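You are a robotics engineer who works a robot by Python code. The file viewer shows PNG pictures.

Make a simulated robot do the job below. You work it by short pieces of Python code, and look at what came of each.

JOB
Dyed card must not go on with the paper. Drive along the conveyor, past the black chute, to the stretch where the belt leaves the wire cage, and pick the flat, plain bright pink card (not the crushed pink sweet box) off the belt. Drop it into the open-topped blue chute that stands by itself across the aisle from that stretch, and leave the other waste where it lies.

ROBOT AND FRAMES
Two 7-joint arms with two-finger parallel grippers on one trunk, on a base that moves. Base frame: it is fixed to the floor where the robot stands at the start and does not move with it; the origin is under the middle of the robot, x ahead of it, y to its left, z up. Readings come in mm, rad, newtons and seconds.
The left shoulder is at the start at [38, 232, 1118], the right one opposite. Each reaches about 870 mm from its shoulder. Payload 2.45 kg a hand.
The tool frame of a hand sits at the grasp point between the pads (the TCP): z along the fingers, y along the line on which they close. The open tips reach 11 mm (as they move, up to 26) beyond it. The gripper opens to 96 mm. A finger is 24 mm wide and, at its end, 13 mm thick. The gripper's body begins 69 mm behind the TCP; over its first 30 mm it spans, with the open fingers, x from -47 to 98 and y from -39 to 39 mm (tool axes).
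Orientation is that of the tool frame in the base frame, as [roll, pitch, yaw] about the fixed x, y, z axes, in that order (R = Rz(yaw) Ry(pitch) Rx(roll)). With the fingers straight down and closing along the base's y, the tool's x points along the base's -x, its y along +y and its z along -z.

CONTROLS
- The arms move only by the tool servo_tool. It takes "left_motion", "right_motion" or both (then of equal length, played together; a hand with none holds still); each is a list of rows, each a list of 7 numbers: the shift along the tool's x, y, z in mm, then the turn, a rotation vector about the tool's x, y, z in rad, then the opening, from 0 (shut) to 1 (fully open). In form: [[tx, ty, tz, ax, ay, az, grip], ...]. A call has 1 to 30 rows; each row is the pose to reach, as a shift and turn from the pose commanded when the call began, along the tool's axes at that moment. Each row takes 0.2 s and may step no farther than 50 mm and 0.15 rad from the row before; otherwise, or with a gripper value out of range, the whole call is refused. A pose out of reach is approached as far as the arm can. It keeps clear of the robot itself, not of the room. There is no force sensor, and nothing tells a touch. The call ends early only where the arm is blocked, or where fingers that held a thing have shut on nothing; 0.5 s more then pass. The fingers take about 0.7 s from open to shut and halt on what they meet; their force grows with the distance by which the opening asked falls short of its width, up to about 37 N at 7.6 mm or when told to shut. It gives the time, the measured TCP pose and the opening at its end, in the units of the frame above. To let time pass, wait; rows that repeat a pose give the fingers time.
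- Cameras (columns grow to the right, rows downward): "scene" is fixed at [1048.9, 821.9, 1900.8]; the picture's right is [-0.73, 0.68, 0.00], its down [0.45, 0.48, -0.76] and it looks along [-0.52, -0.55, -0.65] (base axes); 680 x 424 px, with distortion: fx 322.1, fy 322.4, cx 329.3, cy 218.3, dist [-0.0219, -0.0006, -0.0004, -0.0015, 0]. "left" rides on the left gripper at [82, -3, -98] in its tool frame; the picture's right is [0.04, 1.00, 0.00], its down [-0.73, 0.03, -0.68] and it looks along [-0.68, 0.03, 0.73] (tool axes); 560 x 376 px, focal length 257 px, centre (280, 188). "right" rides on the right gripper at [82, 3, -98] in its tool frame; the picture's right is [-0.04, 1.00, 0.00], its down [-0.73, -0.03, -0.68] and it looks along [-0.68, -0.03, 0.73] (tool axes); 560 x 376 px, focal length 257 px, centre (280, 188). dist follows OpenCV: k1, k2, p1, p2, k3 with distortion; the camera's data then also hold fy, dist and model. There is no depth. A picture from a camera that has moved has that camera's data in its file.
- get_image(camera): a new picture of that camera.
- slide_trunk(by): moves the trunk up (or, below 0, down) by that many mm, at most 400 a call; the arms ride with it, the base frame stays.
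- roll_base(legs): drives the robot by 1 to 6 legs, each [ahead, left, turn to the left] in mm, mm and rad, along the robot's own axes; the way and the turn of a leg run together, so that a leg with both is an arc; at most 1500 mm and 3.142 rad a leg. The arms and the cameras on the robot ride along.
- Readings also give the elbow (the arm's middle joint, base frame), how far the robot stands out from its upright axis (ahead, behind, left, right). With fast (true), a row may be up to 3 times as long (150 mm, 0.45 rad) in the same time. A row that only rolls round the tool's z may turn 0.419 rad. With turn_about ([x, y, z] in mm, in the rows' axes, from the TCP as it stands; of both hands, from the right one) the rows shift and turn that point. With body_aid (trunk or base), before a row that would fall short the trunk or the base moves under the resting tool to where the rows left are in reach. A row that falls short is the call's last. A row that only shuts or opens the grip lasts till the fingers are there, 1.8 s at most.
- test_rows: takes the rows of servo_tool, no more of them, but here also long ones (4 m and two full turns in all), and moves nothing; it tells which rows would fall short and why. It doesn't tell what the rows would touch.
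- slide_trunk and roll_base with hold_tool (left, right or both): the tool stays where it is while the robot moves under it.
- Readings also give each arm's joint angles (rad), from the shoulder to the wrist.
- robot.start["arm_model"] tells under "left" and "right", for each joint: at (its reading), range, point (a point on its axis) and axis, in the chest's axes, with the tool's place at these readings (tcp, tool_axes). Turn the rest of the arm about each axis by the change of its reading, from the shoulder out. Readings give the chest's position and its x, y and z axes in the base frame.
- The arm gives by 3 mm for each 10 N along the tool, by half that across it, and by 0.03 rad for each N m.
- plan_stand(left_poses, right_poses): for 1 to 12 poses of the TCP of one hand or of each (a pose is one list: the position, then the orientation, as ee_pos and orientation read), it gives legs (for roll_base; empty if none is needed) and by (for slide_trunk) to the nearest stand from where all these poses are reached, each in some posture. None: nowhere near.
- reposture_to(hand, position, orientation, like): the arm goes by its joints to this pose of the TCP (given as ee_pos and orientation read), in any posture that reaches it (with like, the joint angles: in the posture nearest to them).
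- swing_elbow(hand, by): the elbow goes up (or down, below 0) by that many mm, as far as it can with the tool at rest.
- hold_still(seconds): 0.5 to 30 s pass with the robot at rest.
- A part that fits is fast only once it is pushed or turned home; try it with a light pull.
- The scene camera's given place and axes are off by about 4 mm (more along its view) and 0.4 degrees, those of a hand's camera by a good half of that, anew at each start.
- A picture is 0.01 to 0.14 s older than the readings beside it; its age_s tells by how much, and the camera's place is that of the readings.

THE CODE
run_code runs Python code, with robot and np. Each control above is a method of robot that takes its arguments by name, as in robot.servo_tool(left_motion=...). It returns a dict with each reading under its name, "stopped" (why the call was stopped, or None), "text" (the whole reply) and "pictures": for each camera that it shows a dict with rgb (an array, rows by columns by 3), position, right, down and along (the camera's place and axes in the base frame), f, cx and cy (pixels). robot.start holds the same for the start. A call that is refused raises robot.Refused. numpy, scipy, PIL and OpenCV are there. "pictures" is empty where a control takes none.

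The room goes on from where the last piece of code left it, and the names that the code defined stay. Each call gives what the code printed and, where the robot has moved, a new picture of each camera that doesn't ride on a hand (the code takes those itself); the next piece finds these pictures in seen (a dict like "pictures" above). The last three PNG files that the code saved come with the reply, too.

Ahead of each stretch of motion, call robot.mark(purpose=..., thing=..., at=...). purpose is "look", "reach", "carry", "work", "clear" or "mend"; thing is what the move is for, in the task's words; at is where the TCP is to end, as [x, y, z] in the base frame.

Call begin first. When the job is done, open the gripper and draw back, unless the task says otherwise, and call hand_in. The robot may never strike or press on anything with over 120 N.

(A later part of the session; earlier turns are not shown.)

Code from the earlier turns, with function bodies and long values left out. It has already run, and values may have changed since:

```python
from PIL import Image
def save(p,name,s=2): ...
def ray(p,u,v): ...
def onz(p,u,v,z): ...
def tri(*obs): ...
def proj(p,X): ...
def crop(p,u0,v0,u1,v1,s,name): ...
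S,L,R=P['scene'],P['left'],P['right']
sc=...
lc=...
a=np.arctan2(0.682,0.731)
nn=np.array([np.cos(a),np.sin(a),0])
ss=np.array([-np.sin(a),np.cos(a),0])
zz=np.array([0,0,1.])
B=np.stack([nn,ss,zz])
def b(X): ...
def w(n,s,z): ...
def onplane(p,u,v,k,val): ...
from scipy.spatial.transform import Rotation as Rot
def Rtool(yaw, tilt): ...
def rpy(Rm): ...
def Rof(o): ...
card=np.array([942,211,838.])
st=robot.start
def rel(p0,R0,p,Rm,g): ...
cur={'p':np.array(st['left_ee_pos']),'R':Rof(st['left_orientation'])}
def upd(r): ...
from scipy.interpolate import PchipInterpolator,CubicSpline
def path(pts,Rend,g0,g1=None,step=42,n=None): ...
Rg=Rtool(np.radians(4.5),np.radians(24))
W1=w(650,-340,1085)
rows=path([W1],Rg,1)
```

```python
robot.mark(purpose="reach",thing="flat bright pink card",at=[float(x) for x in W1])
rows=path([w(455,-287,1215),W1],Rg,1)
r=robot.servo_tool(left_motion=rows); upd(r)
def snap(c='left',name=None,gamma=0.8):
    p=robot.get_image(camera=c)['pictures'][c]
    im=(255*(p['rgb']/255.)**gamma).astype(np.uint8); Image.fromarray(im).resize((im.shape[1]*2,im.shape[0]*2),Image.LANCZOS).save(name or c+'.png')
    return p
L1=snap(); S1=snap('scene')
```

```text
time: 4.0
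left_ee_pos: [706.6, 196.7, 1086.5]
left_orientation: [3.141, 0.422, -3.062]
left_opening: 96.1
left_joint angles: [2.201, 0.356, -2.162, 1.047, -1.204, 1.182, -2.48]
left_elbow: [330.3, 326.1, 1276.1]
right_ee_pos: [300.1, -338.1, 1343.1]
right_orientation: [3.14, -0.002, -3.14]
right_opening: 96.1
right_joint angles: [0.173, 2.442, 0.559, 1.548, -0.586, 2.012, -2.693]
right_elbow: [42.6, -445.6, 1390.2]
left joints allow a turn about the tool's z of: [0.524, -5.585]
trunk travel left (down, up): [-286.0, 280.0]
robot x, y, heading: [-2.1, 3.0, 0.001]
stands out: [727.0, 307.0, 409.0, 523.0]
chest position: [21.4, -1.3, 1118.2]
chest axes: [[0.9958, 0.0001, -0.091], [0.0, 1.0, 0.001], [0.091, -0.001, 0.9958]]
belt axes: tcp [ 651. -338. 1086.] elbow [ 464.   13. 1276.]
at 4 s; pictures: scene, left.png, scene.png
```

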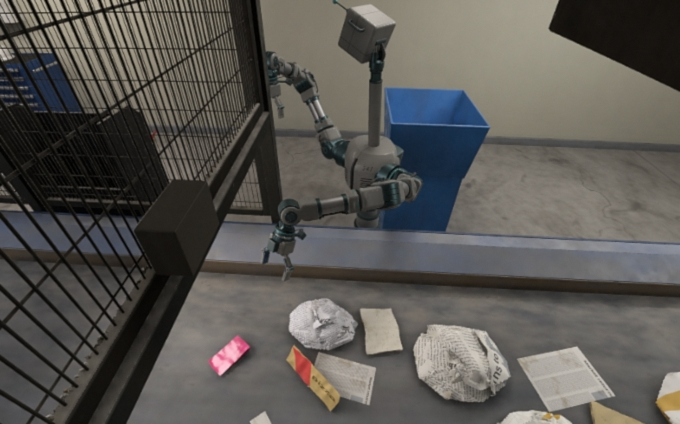

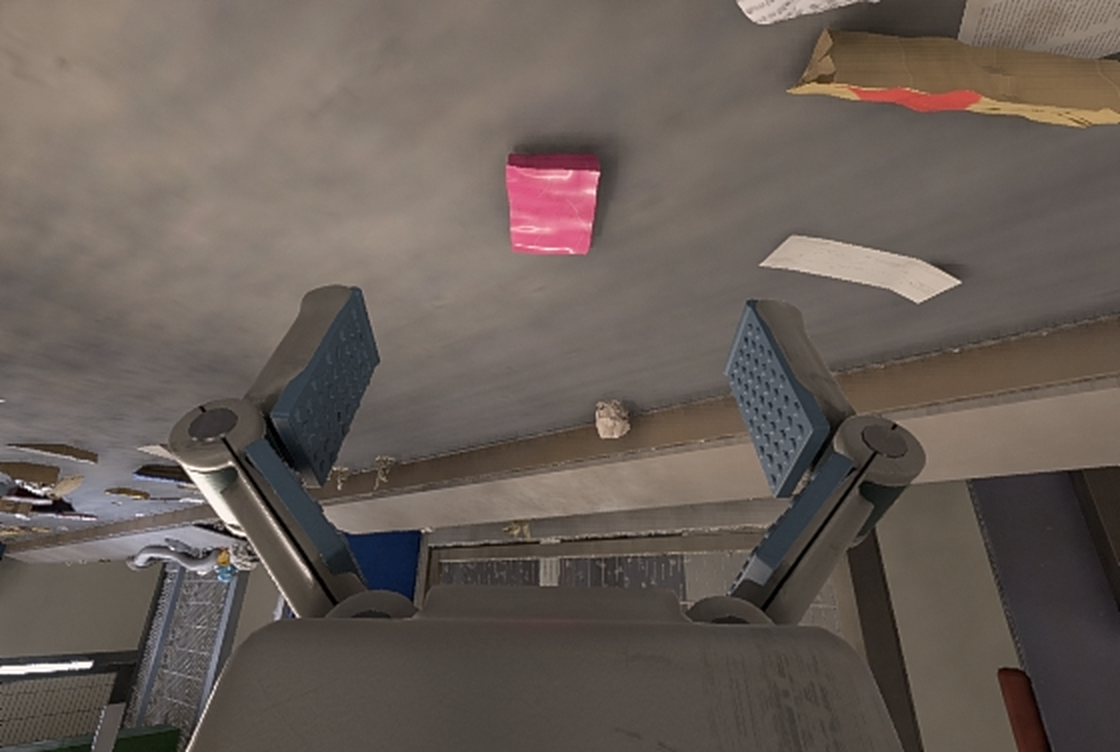

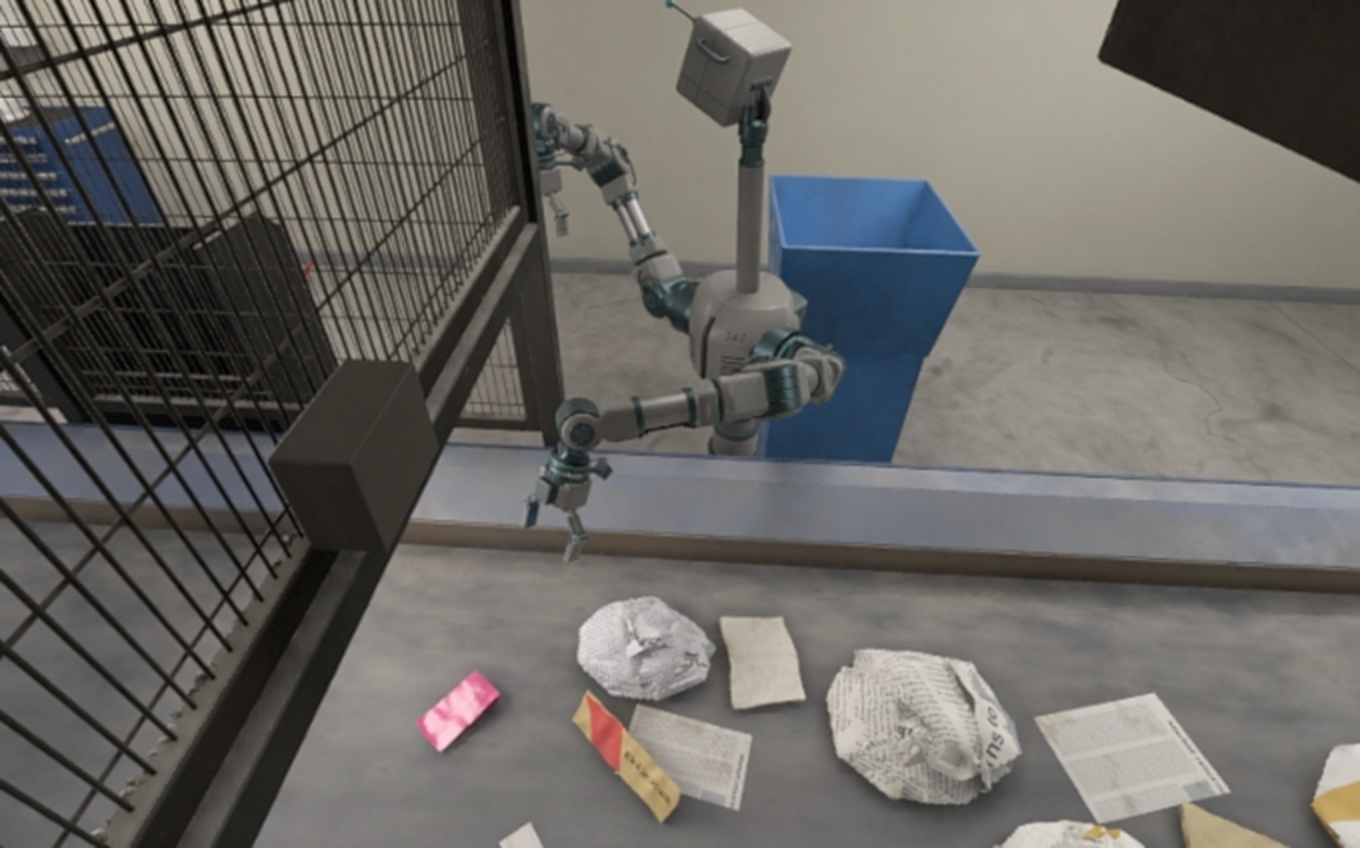

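```python
crop(L1,240,65,315,140,12,'a.png')
crop(L1,0,200,130,300,8,'b.png')
l1=[(253,83),(299.5,85.5),(294,127),(256,126)]
for a_,b_,c_ in zip(sc,lc,l1): print(tri((S,*a_),(L,*b_),(L1,*c_)),tri((S,*a_),(L1,*c_)))
print(onz(L1,254,76.5,828),onz(L1,298.5,77,828))
```

```text
(array([884.8, 171.7, 850.3]), [2.3, 2.9, 2.9]) (array([885.3, 172.9, 853.2]), [1.7, 1.7])
(array([877. , 241.8, 853.5]), [0.8, 2.3, 2.1]) (array([877.5, 242.5, 855.7]), [0.3, 0.3])
(array([1000.8,  253.7,  837.8]), [3.0, 2.4, 1.8]) (array([1001.6,  253.8,  839.3]), [2.1, 2.1])
(array([1005.7,  179.1,  837.8]), [1.6, 2.9, 3.2]) (array([1005.8,  180.7,  840.7]), [1.4, 1.4])
[895.74  174.701 828.   ] [887.678 243.552 828.   ]
at 4 s; pictures: a.png, b.png
```

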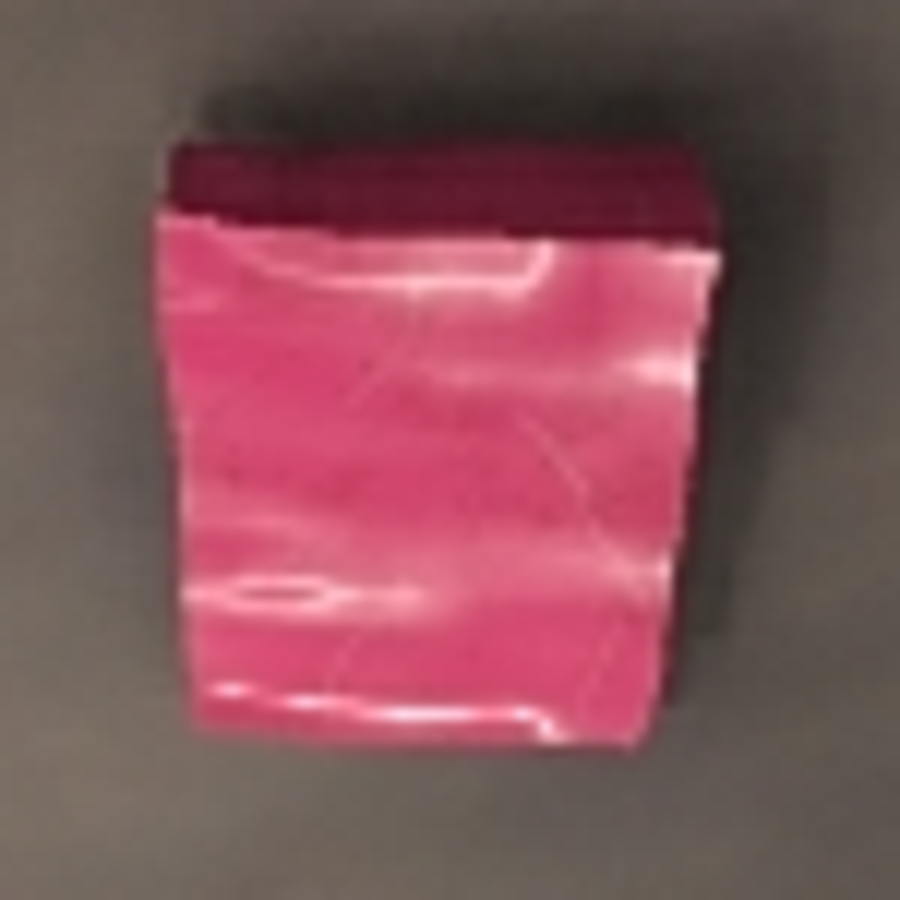

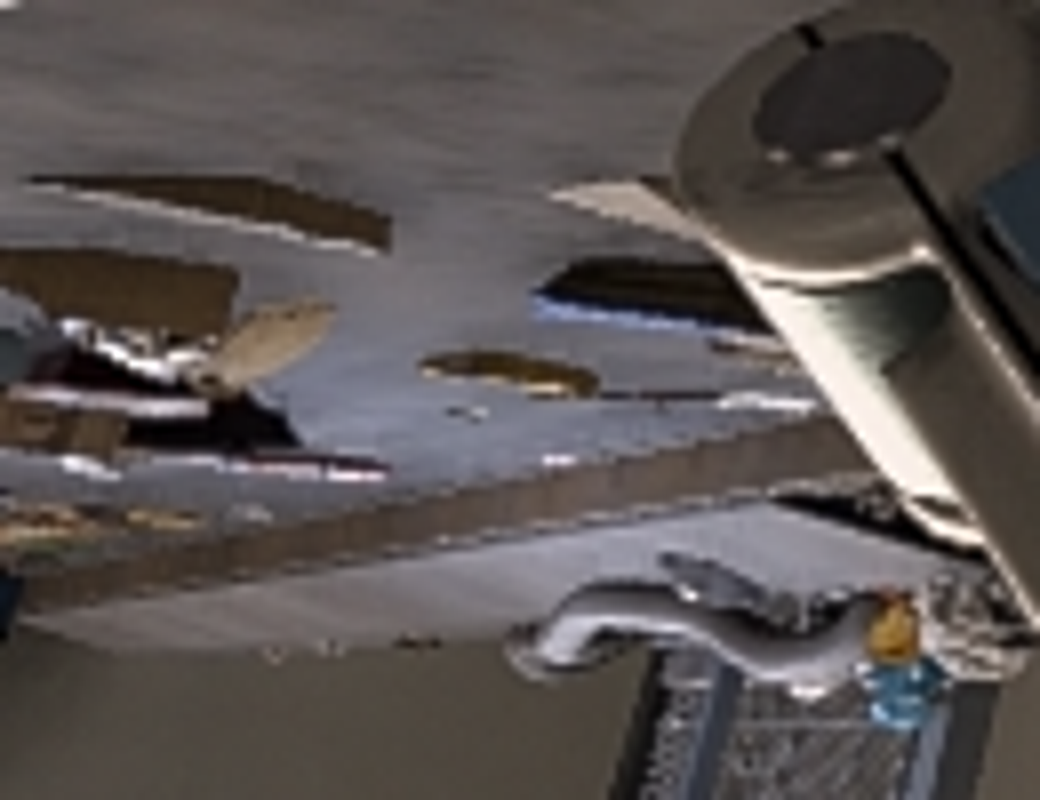

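```python
robot.mark(purpose="reach",thing="flat bright pink card",at=[925.,211.,853.])
r=robot.roll_base(legs=[[81,42,-0.5]],hold_tool="left"); upd(r)
x,y,h=r['robot x, y, heading']; print('base',b([x,y,0]),np.degrees(h-a))
L2=snap(); R2=snap('right')
G=np.array([925.,211,853])
print(robot.test_rows(left_motion=path([G+[-25,-2,70],G],Rg,1))['text'])
```

```text
time: 8.6
left_ee_pos: [706.6, 198.9, 1085.4]
left_orientation: [-3.137, 0.419, -3.064]
left_opening: 96.1
left_joint angles: [2.908, 1.23, -2.546, 1.96, -1.553, 1.489, -2.007]
left_elbow: [442.4, 456.4, 1231.4]
right_ee_pos: [192.9, -418.6, 1342.6]
right_orientation: [-3.141, -0.003, 2.641]
right_opening: 96.1
right_joint angles: [0.169, 2.443, 0.56, 1.543, -0.586, 2.014, -2.697]
right_elbow: [-85.6, -387.7, 1393.9]
trunk travel left (down, up): [-286.0, 281.0]
robot x, y, heading: [89.0, 22.3, -0.496]
stands out: [504.0, 310.0, 629.0, 520.0]
chest position: [107.3, 11.2, 1117.1]
chest axes: [[0.8737, -0.4778, -0.0909], [0.4798, 0.8774, -0.0009], [0.0802, -0.0429, 0.9959]]
belt axes: tcp [ 652. -337. 1085.] elbow [ 635.   32. 1231.]
base [ 80. -44.   0.] -71.43260004850349
every row is in reach
at 9 s; pictures: scene, left.png, right.png
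```

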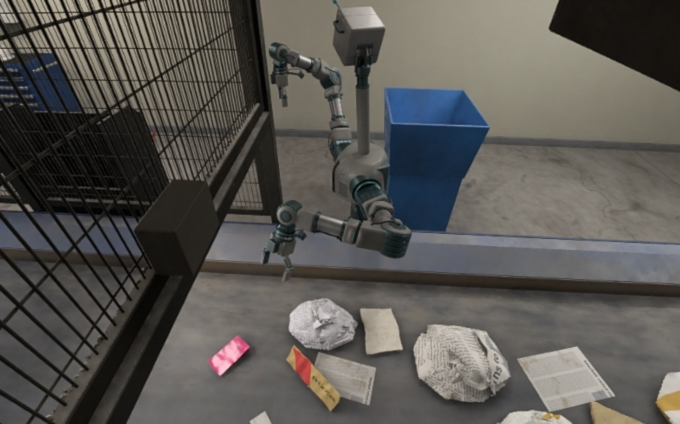

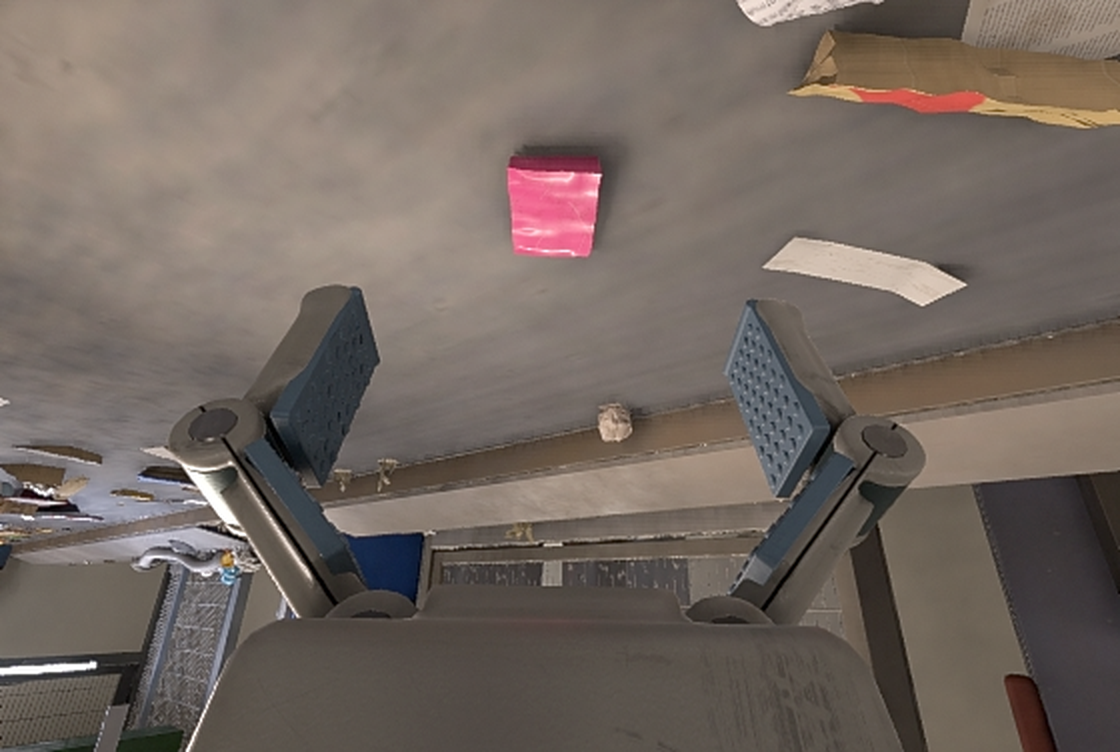

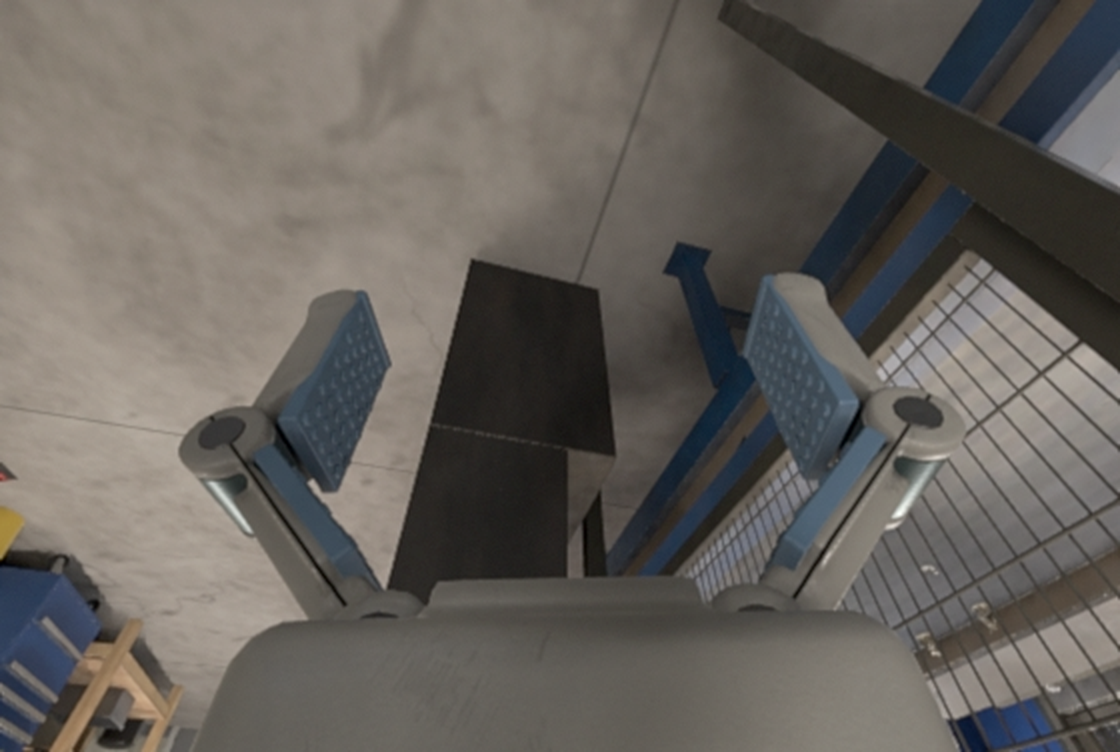

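```python
robot.mark(purpose="reach",thing="flat bright pink card",at=[925.,211.,853.])
r=robot.servo_tool(left_motion=path([G+[-85,-6,125],G+[-18,-1.5,50]],Rg,1)); upd(r)
L3=snap()
```

```text
time: 11.5
left_ee_pos: [905.9, 206.9, 904.6]
left_orientation: [-3.141, 0.42, -3.067]
left_opening: 96.1
left_joint angles: [1.922, 1.004, -2.094, 1.159, -1.614, 1.037, -2.365]
left_elbow: [543.0, 352.3, 1156.5]
right_ee_pos: [192.8, -418.5, 1342.7]
right_orientation: [-3.141, -0.003, 2.642]
right_opening: 96.1
right_joint angles: [0.171, 2.442, 0.56, 1.546, -0.586, 2.014, -2.695]
right_elbow: [-86.7, -388.8, 1389.9]
left joints allow a turn about the tool's z of: [0.524, -5.236]
trunk travel left (down, up): [-286.0, 281.0]
robot x, y, heading: [89.0, 22.3, -0.496]
stands out: [674.0, 309.0, 615.0, 520.0]
chest position: [107.8, 10.9, 1117.3]
chest axes: [[0.8739, -0.4775, -0.0913], [0.4795, 0.8776, -0.0008], [0.0805, -0.043, 0.9958]]
belt axes: tcp [ 804. -467.  905.] elbow [ 637. -113. 1156.]
at 12 s; pictures: scene, left.png
```

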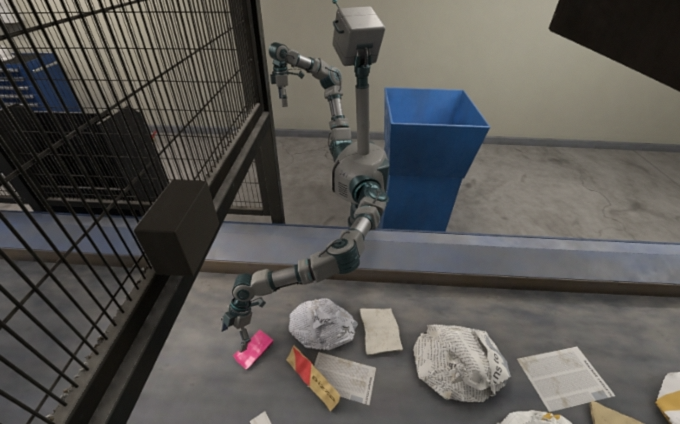

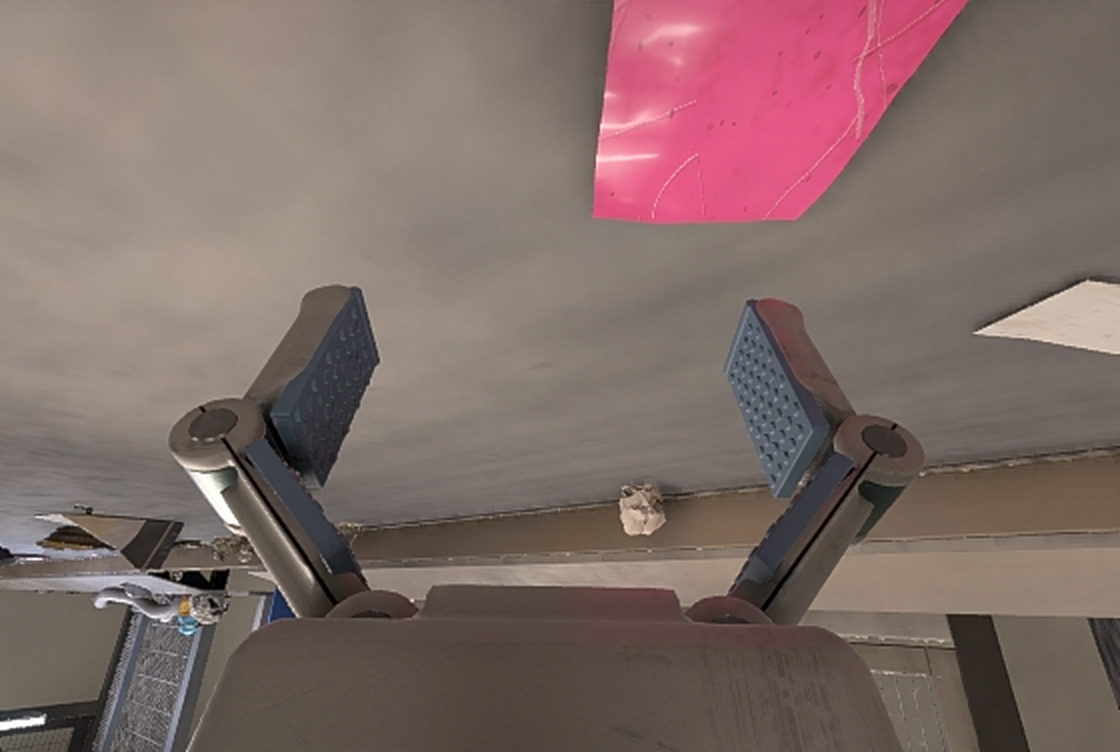

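```python
import time
def pinkmask(p):
    im=p['rgb'].astype(int); return (im[...,0]-im[...,1]>45)&(im[...,2]-im[...,1]>8)
for i in range(3):
    r_=robot.get_image(camera='left'); p=r_['pictures']['left']; m=pinkmask(p); m[140:]=0
    print(r_.get('time'),np.argwhere(m).mean(0),m.sum()); time.sleep(0.5)
m=pinkmask(L3); m[140:]=0; print(np.argwhere(m).mean(0),m.sum())
L4=snap(); S4=robot.get_image(camera='scene')['pictures']['scene']
crop(S4,210,305,290,380,12,'a.png')
```

```text
None [ 50.217 373.55 ] 15709
None [ 50.216 373.544] 15701
None [ 50.239 373.506] 15717
[ 50.233 373.511] 15717
at 12 s; pictures: left.png, a.png
```

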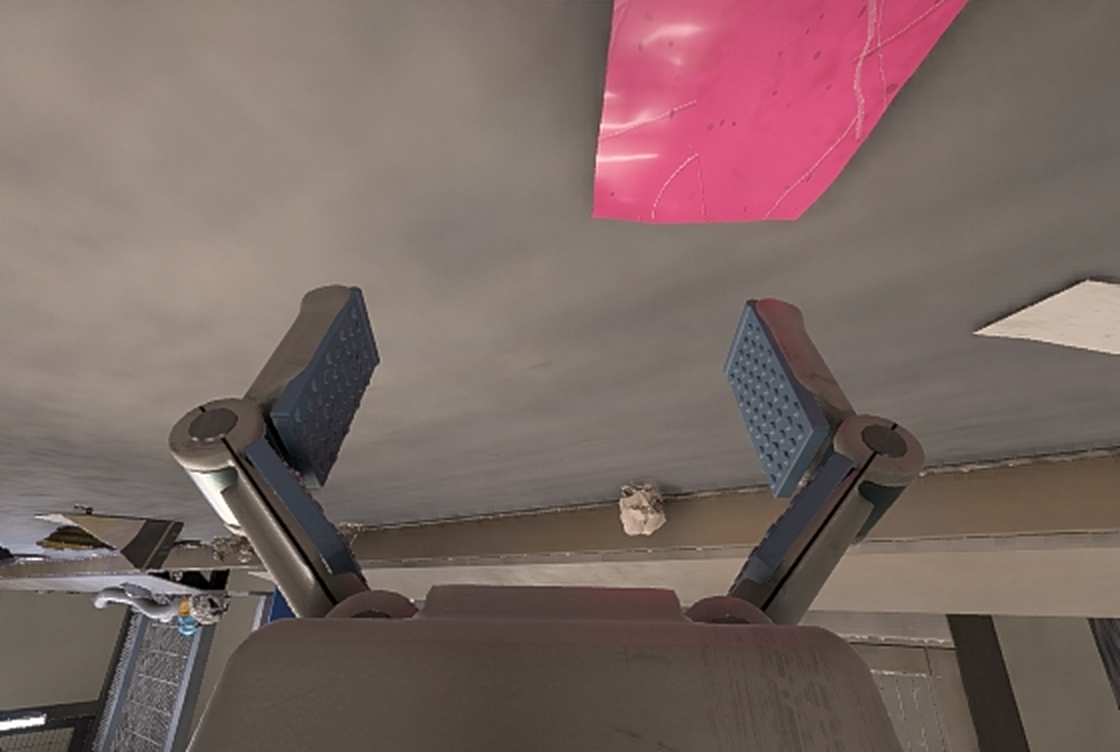

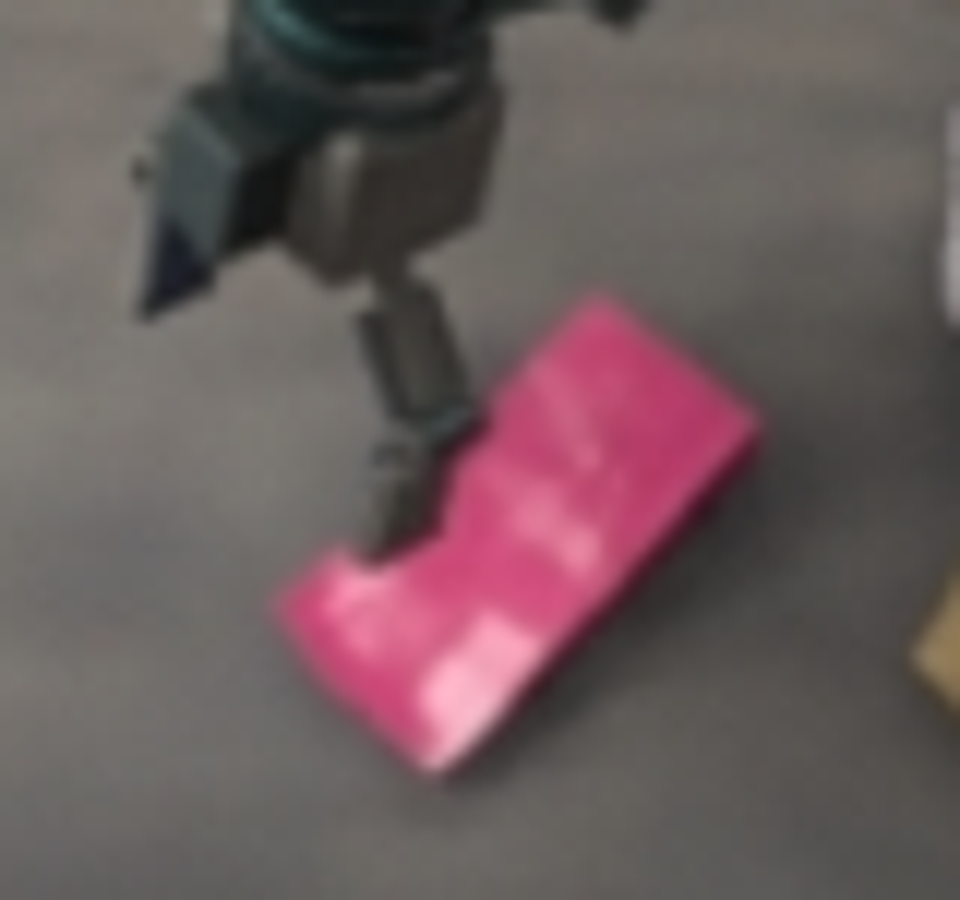

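```python
sc2=[(210+600/12-.5,305+288/12-.5),(210+767/12-.5,305+420/12-.5),(210+435/12-.5,305+782/12-.5),(210+270/12-.5,305+607/12-.5)]
for a_,z in zip(sc2,(851,854,838,838)): print(onz(S4,*a_,z))
print(tri((S4,*sc2[2]),(L4,398,110)),tri((S4,*sc2[3]),(L4,296,108.5)))
for z in (836,840,844): print(z,[onz(L4,u,v,z) for u,v in [(398,110),(296,108.5),(306,0),(484,0)]])
print('pizza',tri((S,280+112/8,290+440/8),(L1,394,45)),onz(L1,413,15,828),onz(S,280+50/8,290+555/8,830),onz(S,280+112/8,290+440/8,860))
print('ball',onz(L1,378,12,860),onz(S,289,328,860),onz(S,292,334,850),onz(L,366,151,860))
```

```text
[814.913 204.112 851.   ]
[803.779 274.119 854.   ]
[928.932 291.11  838.   ]
[936.595 216.745 838.   ]
(array([927.7, 291.6, 836.5]), [1.6, 1.6]) (array([935.5, 219. , 837.6]), [2.5, 2.5])
836 [array([926.74 , 292.719, 836.   ]), array([934.97 , 221.068, 836.   ]), array([863.239, 213.315, 836.   ]), array([853.381, 292.02 , 836.   ])]
840 [array([922.391, 289.598, 840.   ]), array([930.356, 220.254, 840.   ]), array([860.935, 212.751, 840.   ]), array([851.395, 288.921, 840.   ])]
844 [array([918.042, 286.476, 844.   ]), array([925.742, 219.441, 844.   ]), array([858.631, 212.187, 844.   ]), array([849.408, 285.822, 844.   ])]
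pizza (array([776. , 341.1, 874.7]), [9.5, 9.5]) [776.191 363.153 828.   ] [808.587 350.237 830.   ] [765.574 341.39  860.   ]
ball [759.258 306.075 860.   ] [738.962 279.028 860.   ] [742.527 299.61  850.   ] [712.993 246.292 860.   ]
at 12 s; pictures: none, as the robot has not moved
```

```python
G=np.array([864.,247.5,850]); Rg=Rtool(np.radians(7),np.radians(10))
rows=path([[878,235,899],G+[-1,-0.5,29],G],Rg,1,n=8)
t=robot.test_rows(left_motion=rows)['text']; print(t)
if t.startswith('every'):
    robot.mark(purpose="reach",thing="flat bright pink card",at=[float(x) for x in G])
    r=robot.servo_tool(left_motion=rows); upd(r)
    L5=snap(); S5=robot.get_image(camera='scene')['pictures']['scene']; crop(S5,200,270,340,390,8,'a.png')
```

```text
every row is in reach
time: 13.5
left_ee_pos: [864.5, 246.6, 848.7]
left_orientation: [3.138, 0.174, -3.021]
left_opening: 96.1
left_joint angles: [1.817, 1.044, -2.065, 1.087, -1.438, 1.152, -2.492]
left_elbow: [539.0, 361.4, 1136.1]
right_ee_pos: [192.9, -418.2, 1342.8]
right_orientation: [-3.141, -0.003, 2.642]
right_opening: 96.1
right_joint angles: [0.171, 2.442, 0.56, 1.545, -0.586, 2.014, -2.695]
right_elbow: [-86.7, -388.8, 1389.9]
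left joints allow a turn about the tool's z of: [0.524, -5.585]
trunk travel left (down, up): [-286.0, 281.0]
robot x, y, heading: [89.0, 22.3, -0.495]
stands out: [619.0, 310.0, 628.0, 520.0]
chest position: [107.8, 11.2, 1117.3]
chest axes: [[0.8739, -0.4775, -0.0912], [0.4794, 0.8776, -0.001], [0.0805, -0.0428, 0.9958]]
belt axes: tcp [ 800. -409.  849.] elbow [ 641. -103. 1136.]
at 14 s; pictures: scene, left.png, a.png
```

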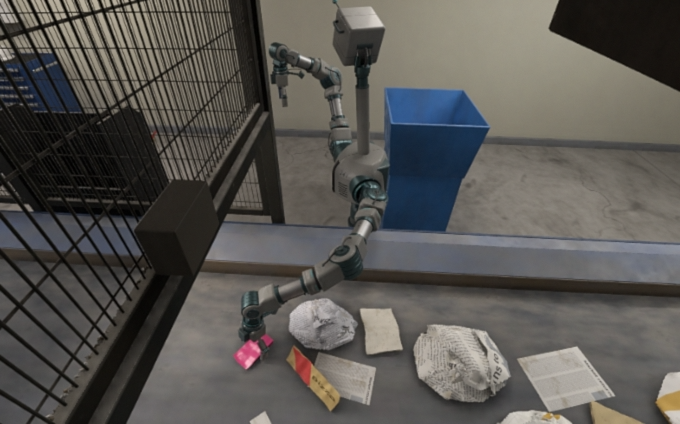

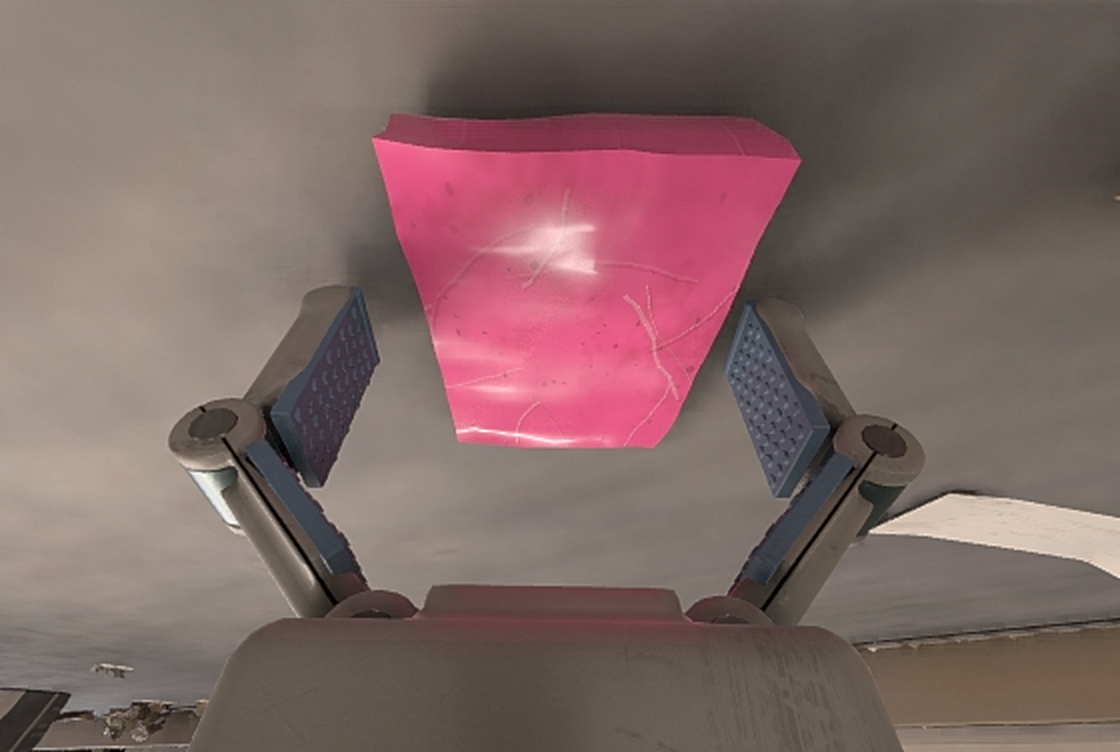

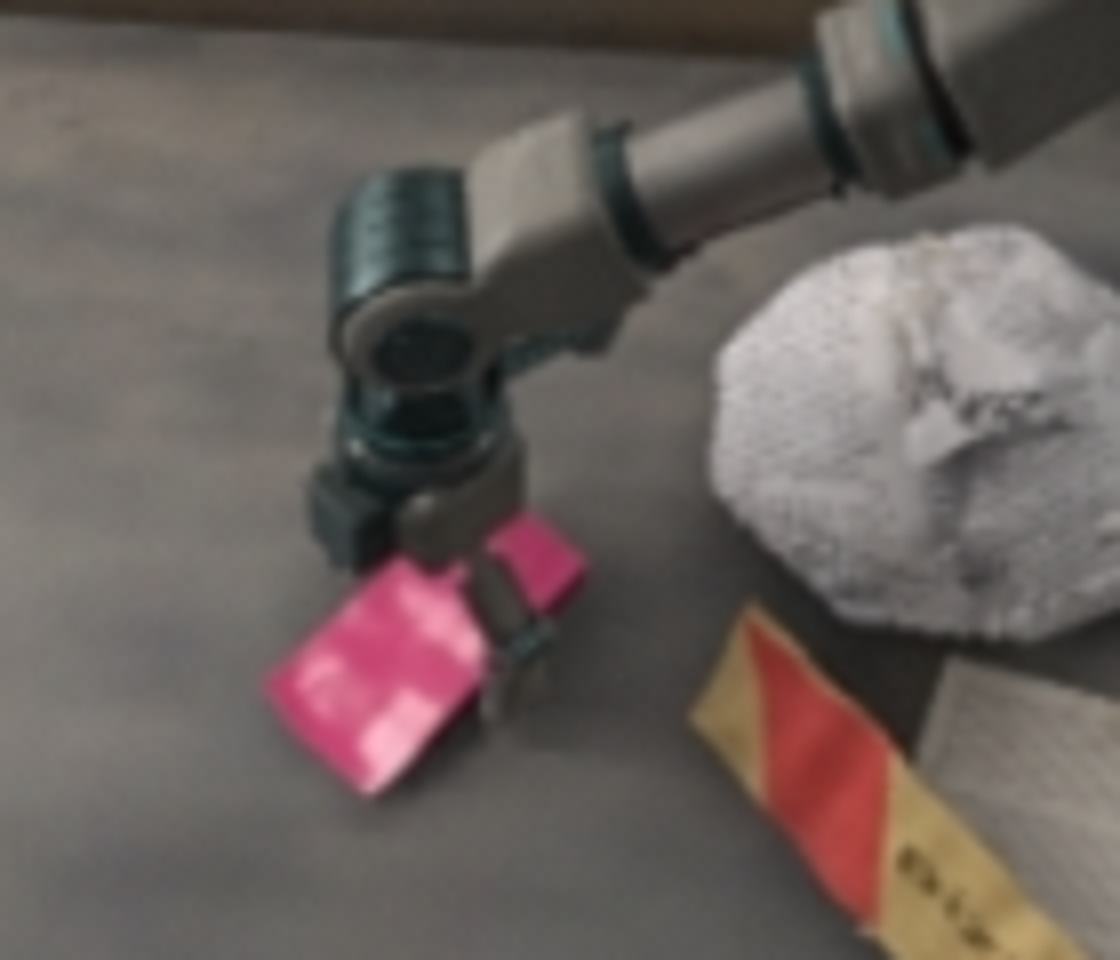

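```python
robot.mark(purpose="reach",thing="flat bright pink card",at=[864.,251.,849.])
r=robot.servo_tool(left_motion=[[0,3.5,0,0,0,0,0.85],[0,3.5,0,0,0,0,0.0]]); upd(r)
L6=snap()
```

```text
time: 14.6
left_ee_pos: [863.7, 249.6, 852.4]
left_orientation: [3.141, 0.172, -3.018]
left_opening: 71.1
left_joint angles: [1.848, 1.04, -2.108, 1.08, -1.408, 1.148, -2.505]
left_elbow: [540.9, 360.3, 1138.2]
right_ee_pos: [189.4, -419.2, 1343.4]
right_orientation: [-3.141, -0.003, 2.642]
right_opening: 96.1
right_joint angles: [0.171, 2.443, 0.56, 1.541, -0.585, 2.016, -2.697]
right_elbow: [-89.2, -386.4, 1394.4]
left joints allow a turn about the tool's z of: [0.524, -5.585]
trunk travel left (down, up): [-286.0, 281.0]
robot x, y, heading: [89.0, 22.3, -0.496]
stands out: [612.0, 309.0, 620.0, 520.0]
chest position: [107.8, 11.5, 1117.9]
chest axes: [[0.8739, -0.4775, -0.0911], [0.4795, 0.8776, -0.0004], [0.0801, -0.0434, 0.9958]]
belt axes: tcp [ 802. -407.  852.] elbow [ 641. -106. 1138.]
at 15 s; pictures: scene, left.png
```

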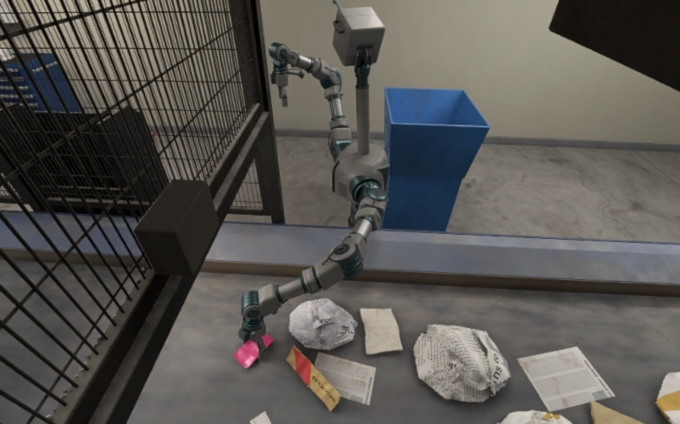

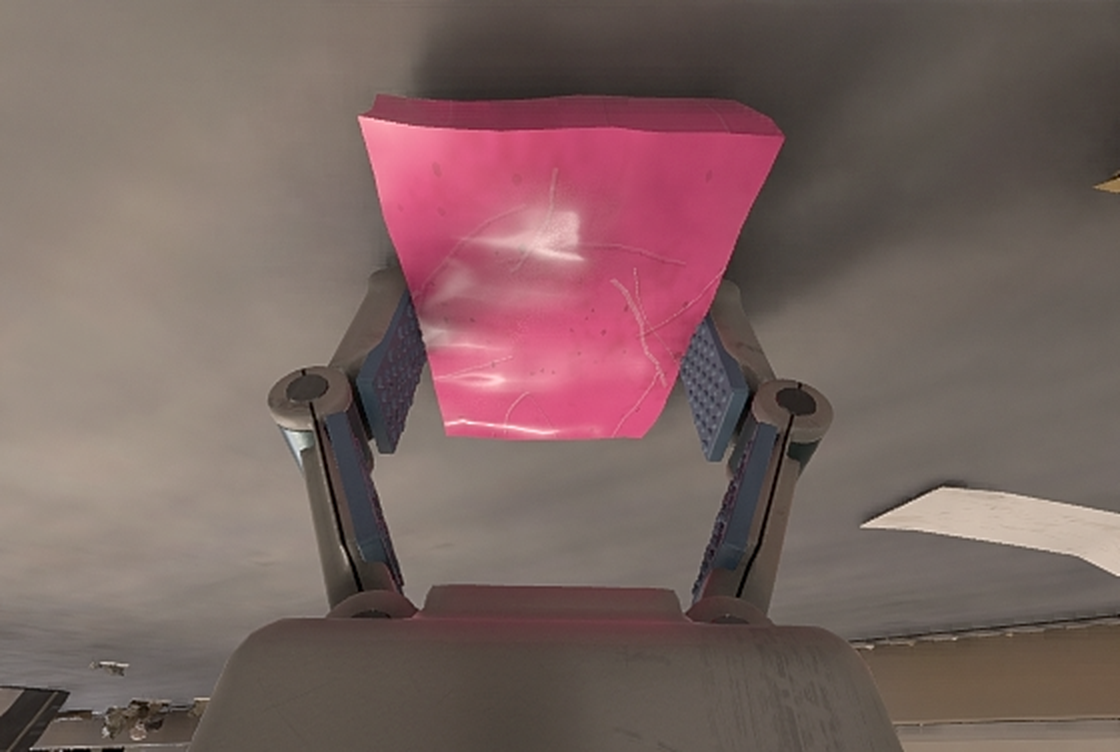

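```python
from scipy.optimize import least_squares
AM=st['arm_model']['left']
def fk(q):
    Rm=np.eye(3);t=np.zeros(3);pts=[]
    for i in range(7):
        p=np.array(AM['point'][i]);ax=np.array(AM['axis'][i]);ax/=np.linalg.norm(ax)
        pts.append(Rm@p+t)
        Ri=Rot.from_rotvec(ax*(q[i]-AM['at'][i])).as_matrix()
        t=t+Rm@(p-Ri@p);Rm=Rm@Ri
    return Rm@np.array(AM['tcp'])+t,Rm@np.array(AM['tool_axes']).T,pts
def fkw(q,r):
    C=np.array(r['chest axes']).T;c=np.array(r['chest position']);p,Rm,pts=fk(q)
    return C@p+c,C@Rm,[C@x+c for x in pts]
r=cur['r'];p,Rm,pts=fkw(r['left_joint angles'],r);print(p,rpy(Rm),pts[3])
lo,hi=np.array(AM['range']).T
def sim(rows,r):
    q=np.clip(np.array(r['left_joint angles']),lo+1e-3,hi-1e-3)
    for row in rows:
        pt=cur['p']+cur['R']@row[:3];Rt=cur['R']@Rot.from_rotvec(row[3:6]).as_matrix();q0=q.copy()
        def f(q):
            p,Rm,_=fkw(q,r);return np.r_[(p-pt),300*Rot.from_matrix(Rt.T@Rm).as_rotvec(),2*(q-q0)]
        s_=least_squares(f,q,bounds=(lo,hi));q=s_.x
    return q,b(fkw(q,r)[2][3]),np.linalg.norm(s_.fun[:6]).round(1)
for (n_,s_,z_,tl) in [(520,-235,1250,10),(540,-270,1240,25),(500,-280,1240,25),(560,-280,1240,30)]:
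    rows=path([w(794,-401,925),w(660,-315,1120),w(n_,s_,z_)],Rtool(np.radians(7),np.radians(tl)),0)
    print((n_,s_,z_,tl),sim(rows,r),robot.test_rows(left_motion=rows)['text'])
print('legs',onplane(R,120,291,0,445),onplane(R,124,278,0,445),onplane(R,263,150,0,445))
print('post',onplane(R2,359,9,2,0))
print(proj(S,[[0,0,z] for z in (700,800,900,1000,1118)]))
crop(S1,340,80,500,240,6,'a.png')
```

```text
[863.694 252.828 854.199] [-3.137  0.173 -3.017] [ 542.467  364.008 1137.517]
(520, -235, 1250, 10) (array([ 2.967,  1.093, -2.06 ,  1.911, -0.982,  2.007, -1.742]), array([ 612.,   27., 1288.]), np.float64(7.7)) left hand would fall short: row 14, 15 (row 14: joint 1, 6 at its end (1 is at the shoulder); short by 7.0 mm and 0.0 rad; another posture of the arm reaches the last pose; with body_aid the robot looks for a place from which the rows are in reach)
(540, -270, 1240, 25) (array([ 2.777,  1.133, -1.841,  2.008, -1.28 ,  2.007, -1.734]), array([ 625.,    8., 1267.]), np.float64(0.0)) every row is in reach
(500, -280, 1240, 25) (array([ 2.729,  1.05 , -1.777,  2.039, -1.219,  1.99 , -1.606]), array([ 615.,  -13., 1285.]), np.float64(0.0)) every row is in reach
(560, -280, 1240, 30) (array([ 2.715,  1.162, -1.787,  2.021, -1.407,  2.004, -1.782]), array([ 630.,    6., 1255.]), np.float64(0.0)) every row is in reach
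legs [  445. -2791.   453.] [  445. -2866.   310.] [  445. -1048.   228.]
post [ 240. -447.    0.]
[[366.853 226.903]
 [368.285 213.025]
 [369.824 198.049]
 [371.483 181.842]
 [373.614 160.928]]
at 15 s; pictures: scene, a.png
```

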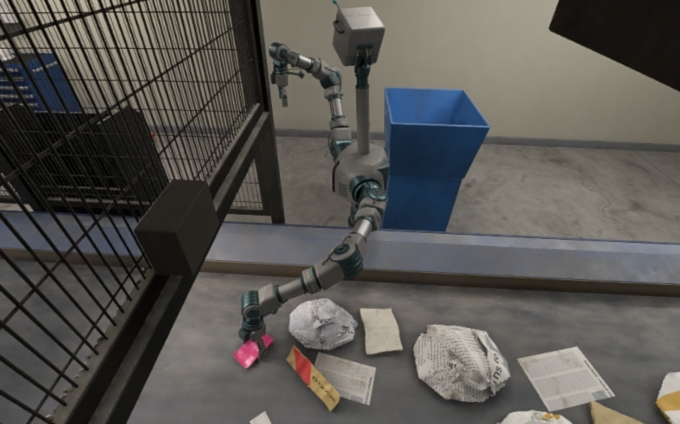

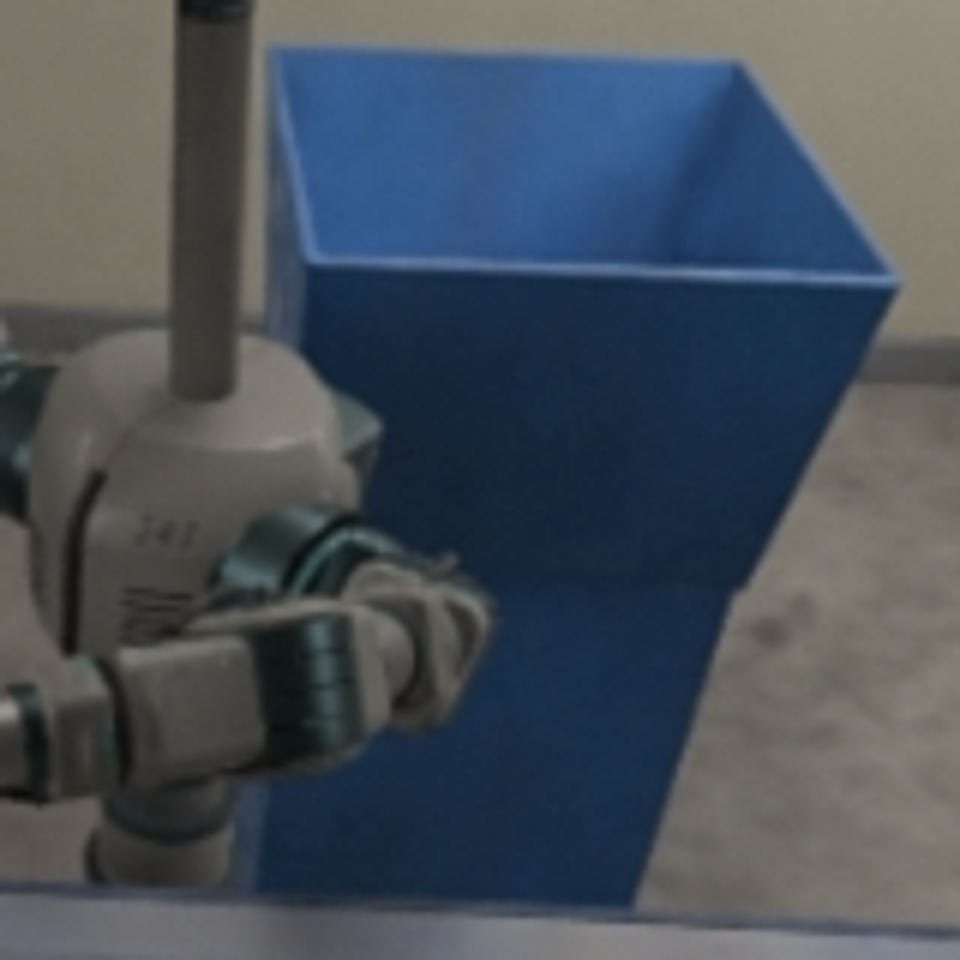

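```python
W2=w(585,-280,1230); Rc=Rtool(np.radians(7),np.radians(24))
rows=path([w(796,-402,925),w(690,-325,1120),W2],Rc,0,step=38)
t=robot.test_rows(left_motion=rows)['text']; print(t,sim(rows,cur['r']))
if t.startswith('every'):
    robot.mark(purpose="carry",thing="flat bright pink card",at=[float(x) for x in W2])
    r=robot.servo_tool(left_motion=rows); upd(r)
    L7=snap()
```

```text
every row is in reach (array([ 2.704,  1.19 , -1.83 ,  1.929, -1.384,  2.007, -1.872]), array([ 634.,   10., 1246.]), np.float64(0.0))
time: 18.0
left_ee_pos: [619.9, 193.8, 1228.1]
left_orientation: [3.138, 0.42, -3.018]
left_opening: 71.1
left_joint angles: [2.709, 1.201, -1.834, 1.934, -1.389, 2.011, -1.876]
left_elbow: [455.1, 438.6, 1243.5]
right_ee_pos: [189.9, -419.4, 1343.4]
right_orientation: [-3.141, -0.003, 2.642]
right_opening: 96.1
right_joint angles: [0.168, 2.445, 0.56, 1.541, -0.586, 2.014, -2.697]
right_elbow: [-85.3, -383.8, 1391.5]
left joints allow a turn about the tool's z of: [1.047, -4.887]
trunk travel left (down, up): [-286.0, 281.0]
robot x, y, heading: [89.0, 22.3, -0.495]
stands out: [427.0, 310.0, 615.0, 520.0]
chest position: [107.6, 11.6, 1118.0]
chest axes: [[0.8739, -0.4775, -0.0909], [0.4794, 0.8776, -0.0004], [0.0799, -0.0432, 0.9959]]
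belt axes: tcp [ 585. -281. 1228.] elbow [ 632.   10. 1244.]
at 18 s; pictures: scene, left.png
```

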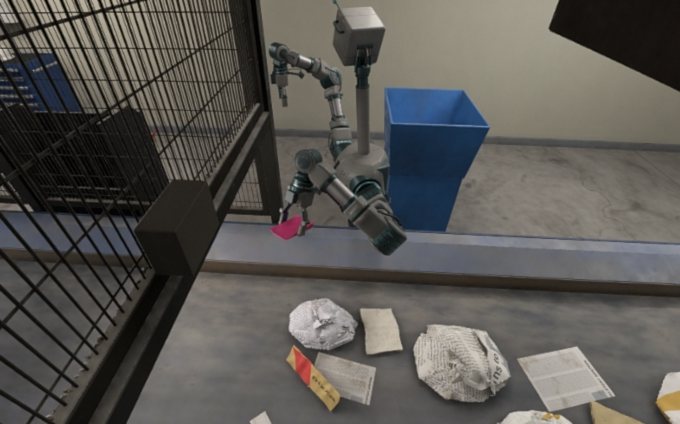

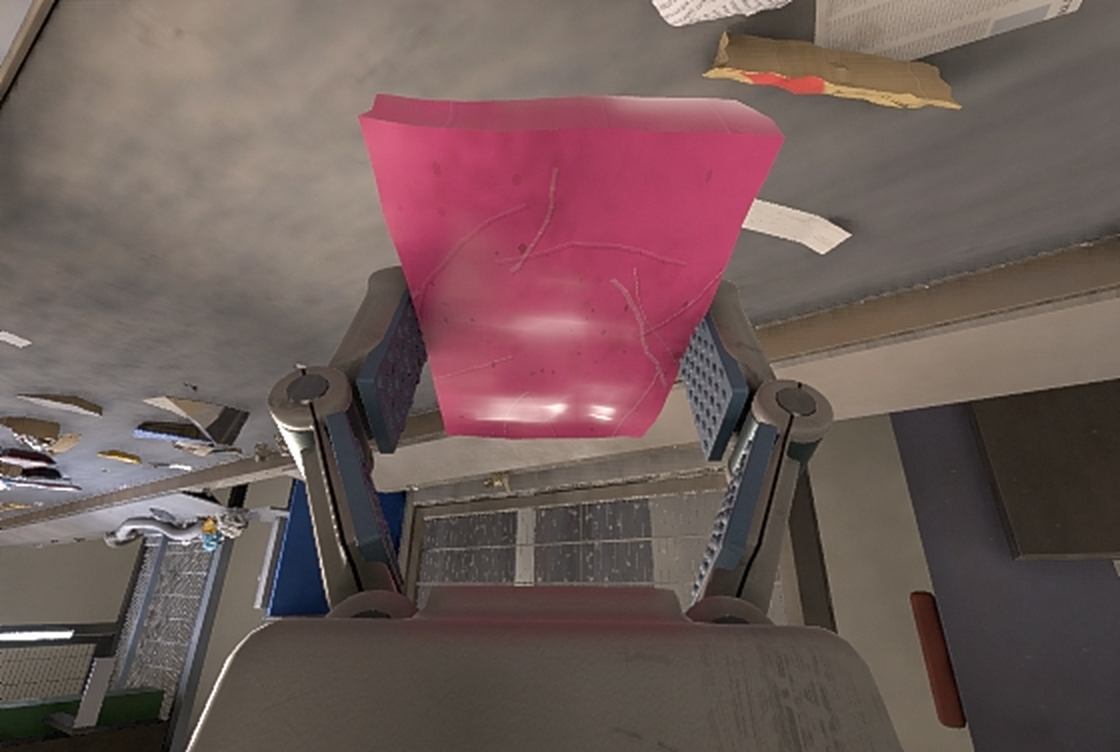

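```python
from PIL import ImageDraw
r=cur['r'];x,y,h=r['robot x, y, heading']
def Rz(t): return Rot.from_euler('z',t).as_matrix()
keys={'card1':(cur['p']+cur['R']@[-68,37,25],5),'card2':(cur['p']+cur['R']@[-68,-37,25],5),'tcp':(cur['p'],70),'lwrist':(cur['p']-207*cur['R'][:,2],65),'lelbow':(np.array(r['left_elbow']),70),
      'rtcp':(np.array(r['right_ee_pos']),75),'rwrist':(np.array(r['right_ee_pos'])+[0,0,265],50),'relbow':(np.array(r['right_elbow']),75)}
loc={k:(Rz(-h)@(v[0]-[x,y,0]),v[1]) for k,v in keys.items()}
def simlegs(legs):
    p=np.array([x,y,0.]);t=h;tr=[]
    for A_,L_,T_ in legs:
        for i in range(40):
            p=p+Rz(t+T_/80)@[A_/40,L_/40,0];t+=T_/40;tr.append((p.copy(),t))
        print('after leg',b(p),round(np.degrees(t-a)))
    im=Image.fromarray(seen['scene']['rgb'].astype(np.uint8)).resize((1360,848));d=ImageDraw.Draw(im)
    for (k,(v,rad)),col in zip(loc.items(),['magenta','magenta','red','orange','yellow','cyan','lime','white']):
        Q=np.array([p+Rz(t)@v for p,t in tr]);q=Q@B.T
        dist=np.hypot(np.maximum(240-q[:,0],0),np.maximum(q[:,1]+395,0))-rad
        print(k,'cage clearance',dist.min().round(),'end',q[-1].round())
        d.line([tuple(u) for u in proj(S,Q)*2],fill=col,width=2)
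    im.save('a.png')
legs=[[-285,-20,-0.35],[-25,-50,-2.3]]
simlegs(legs)
for z in (1000,1050,1100,1150): print(z,[onplane(S1,340+u/6,80+v/6,2,z) for u,v in [(270,47),(738,60),(900,278),(308,260)]])
```

```text
after leg [ 18. 233.   0.] -91
after leg [ 21. 277.   0.] -223
card1 cage clearance 35.0 end [-612.  221. 1233.]
card2 cage clearance 38.0 end [-603.  294. 1233.]
tcp cage clearance 46.0 end [-536.  248. 1228.]
lwrist cage clearance 101.0 end [-452.  237. 1417.]
lelbow cage clearance 64.0 end [-439.  -31. 1244.]
rtcp cage clearance 318.0 end [  37.  730. 1343.]
rwrist cage clearance 343.0 end [  37.  730. 1608.]
relbow cage clearance 522.0 end [ 294.  625. 1392.]
1000 [array([-1355.,   149.,  1000.]), array([-1360.,   775.,  1000.]), array([-691.,  785., 1000.]), array([-683.,  149., 1000.])]
1050 [array([-1206.,   135.,  1050.]), array([-1211.,   726.,  1050.]), array([-579.,  735., 1050.]), array([-572.,  134., 1050.])]
1100 [array([-1057.,   120.,  1100.]), array([-1062.,   677.,  1100.]), array([-467.,  685., 1100.]), array([-460.,  120., 1100.])]
1150 [array([-908.,  105., 1150.]), array([-913.,  627., 1150.]), array([-355.,  635., 1150.]), array([-348.,  105., 1150.])]
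at 18 s; pictures: a.png
```

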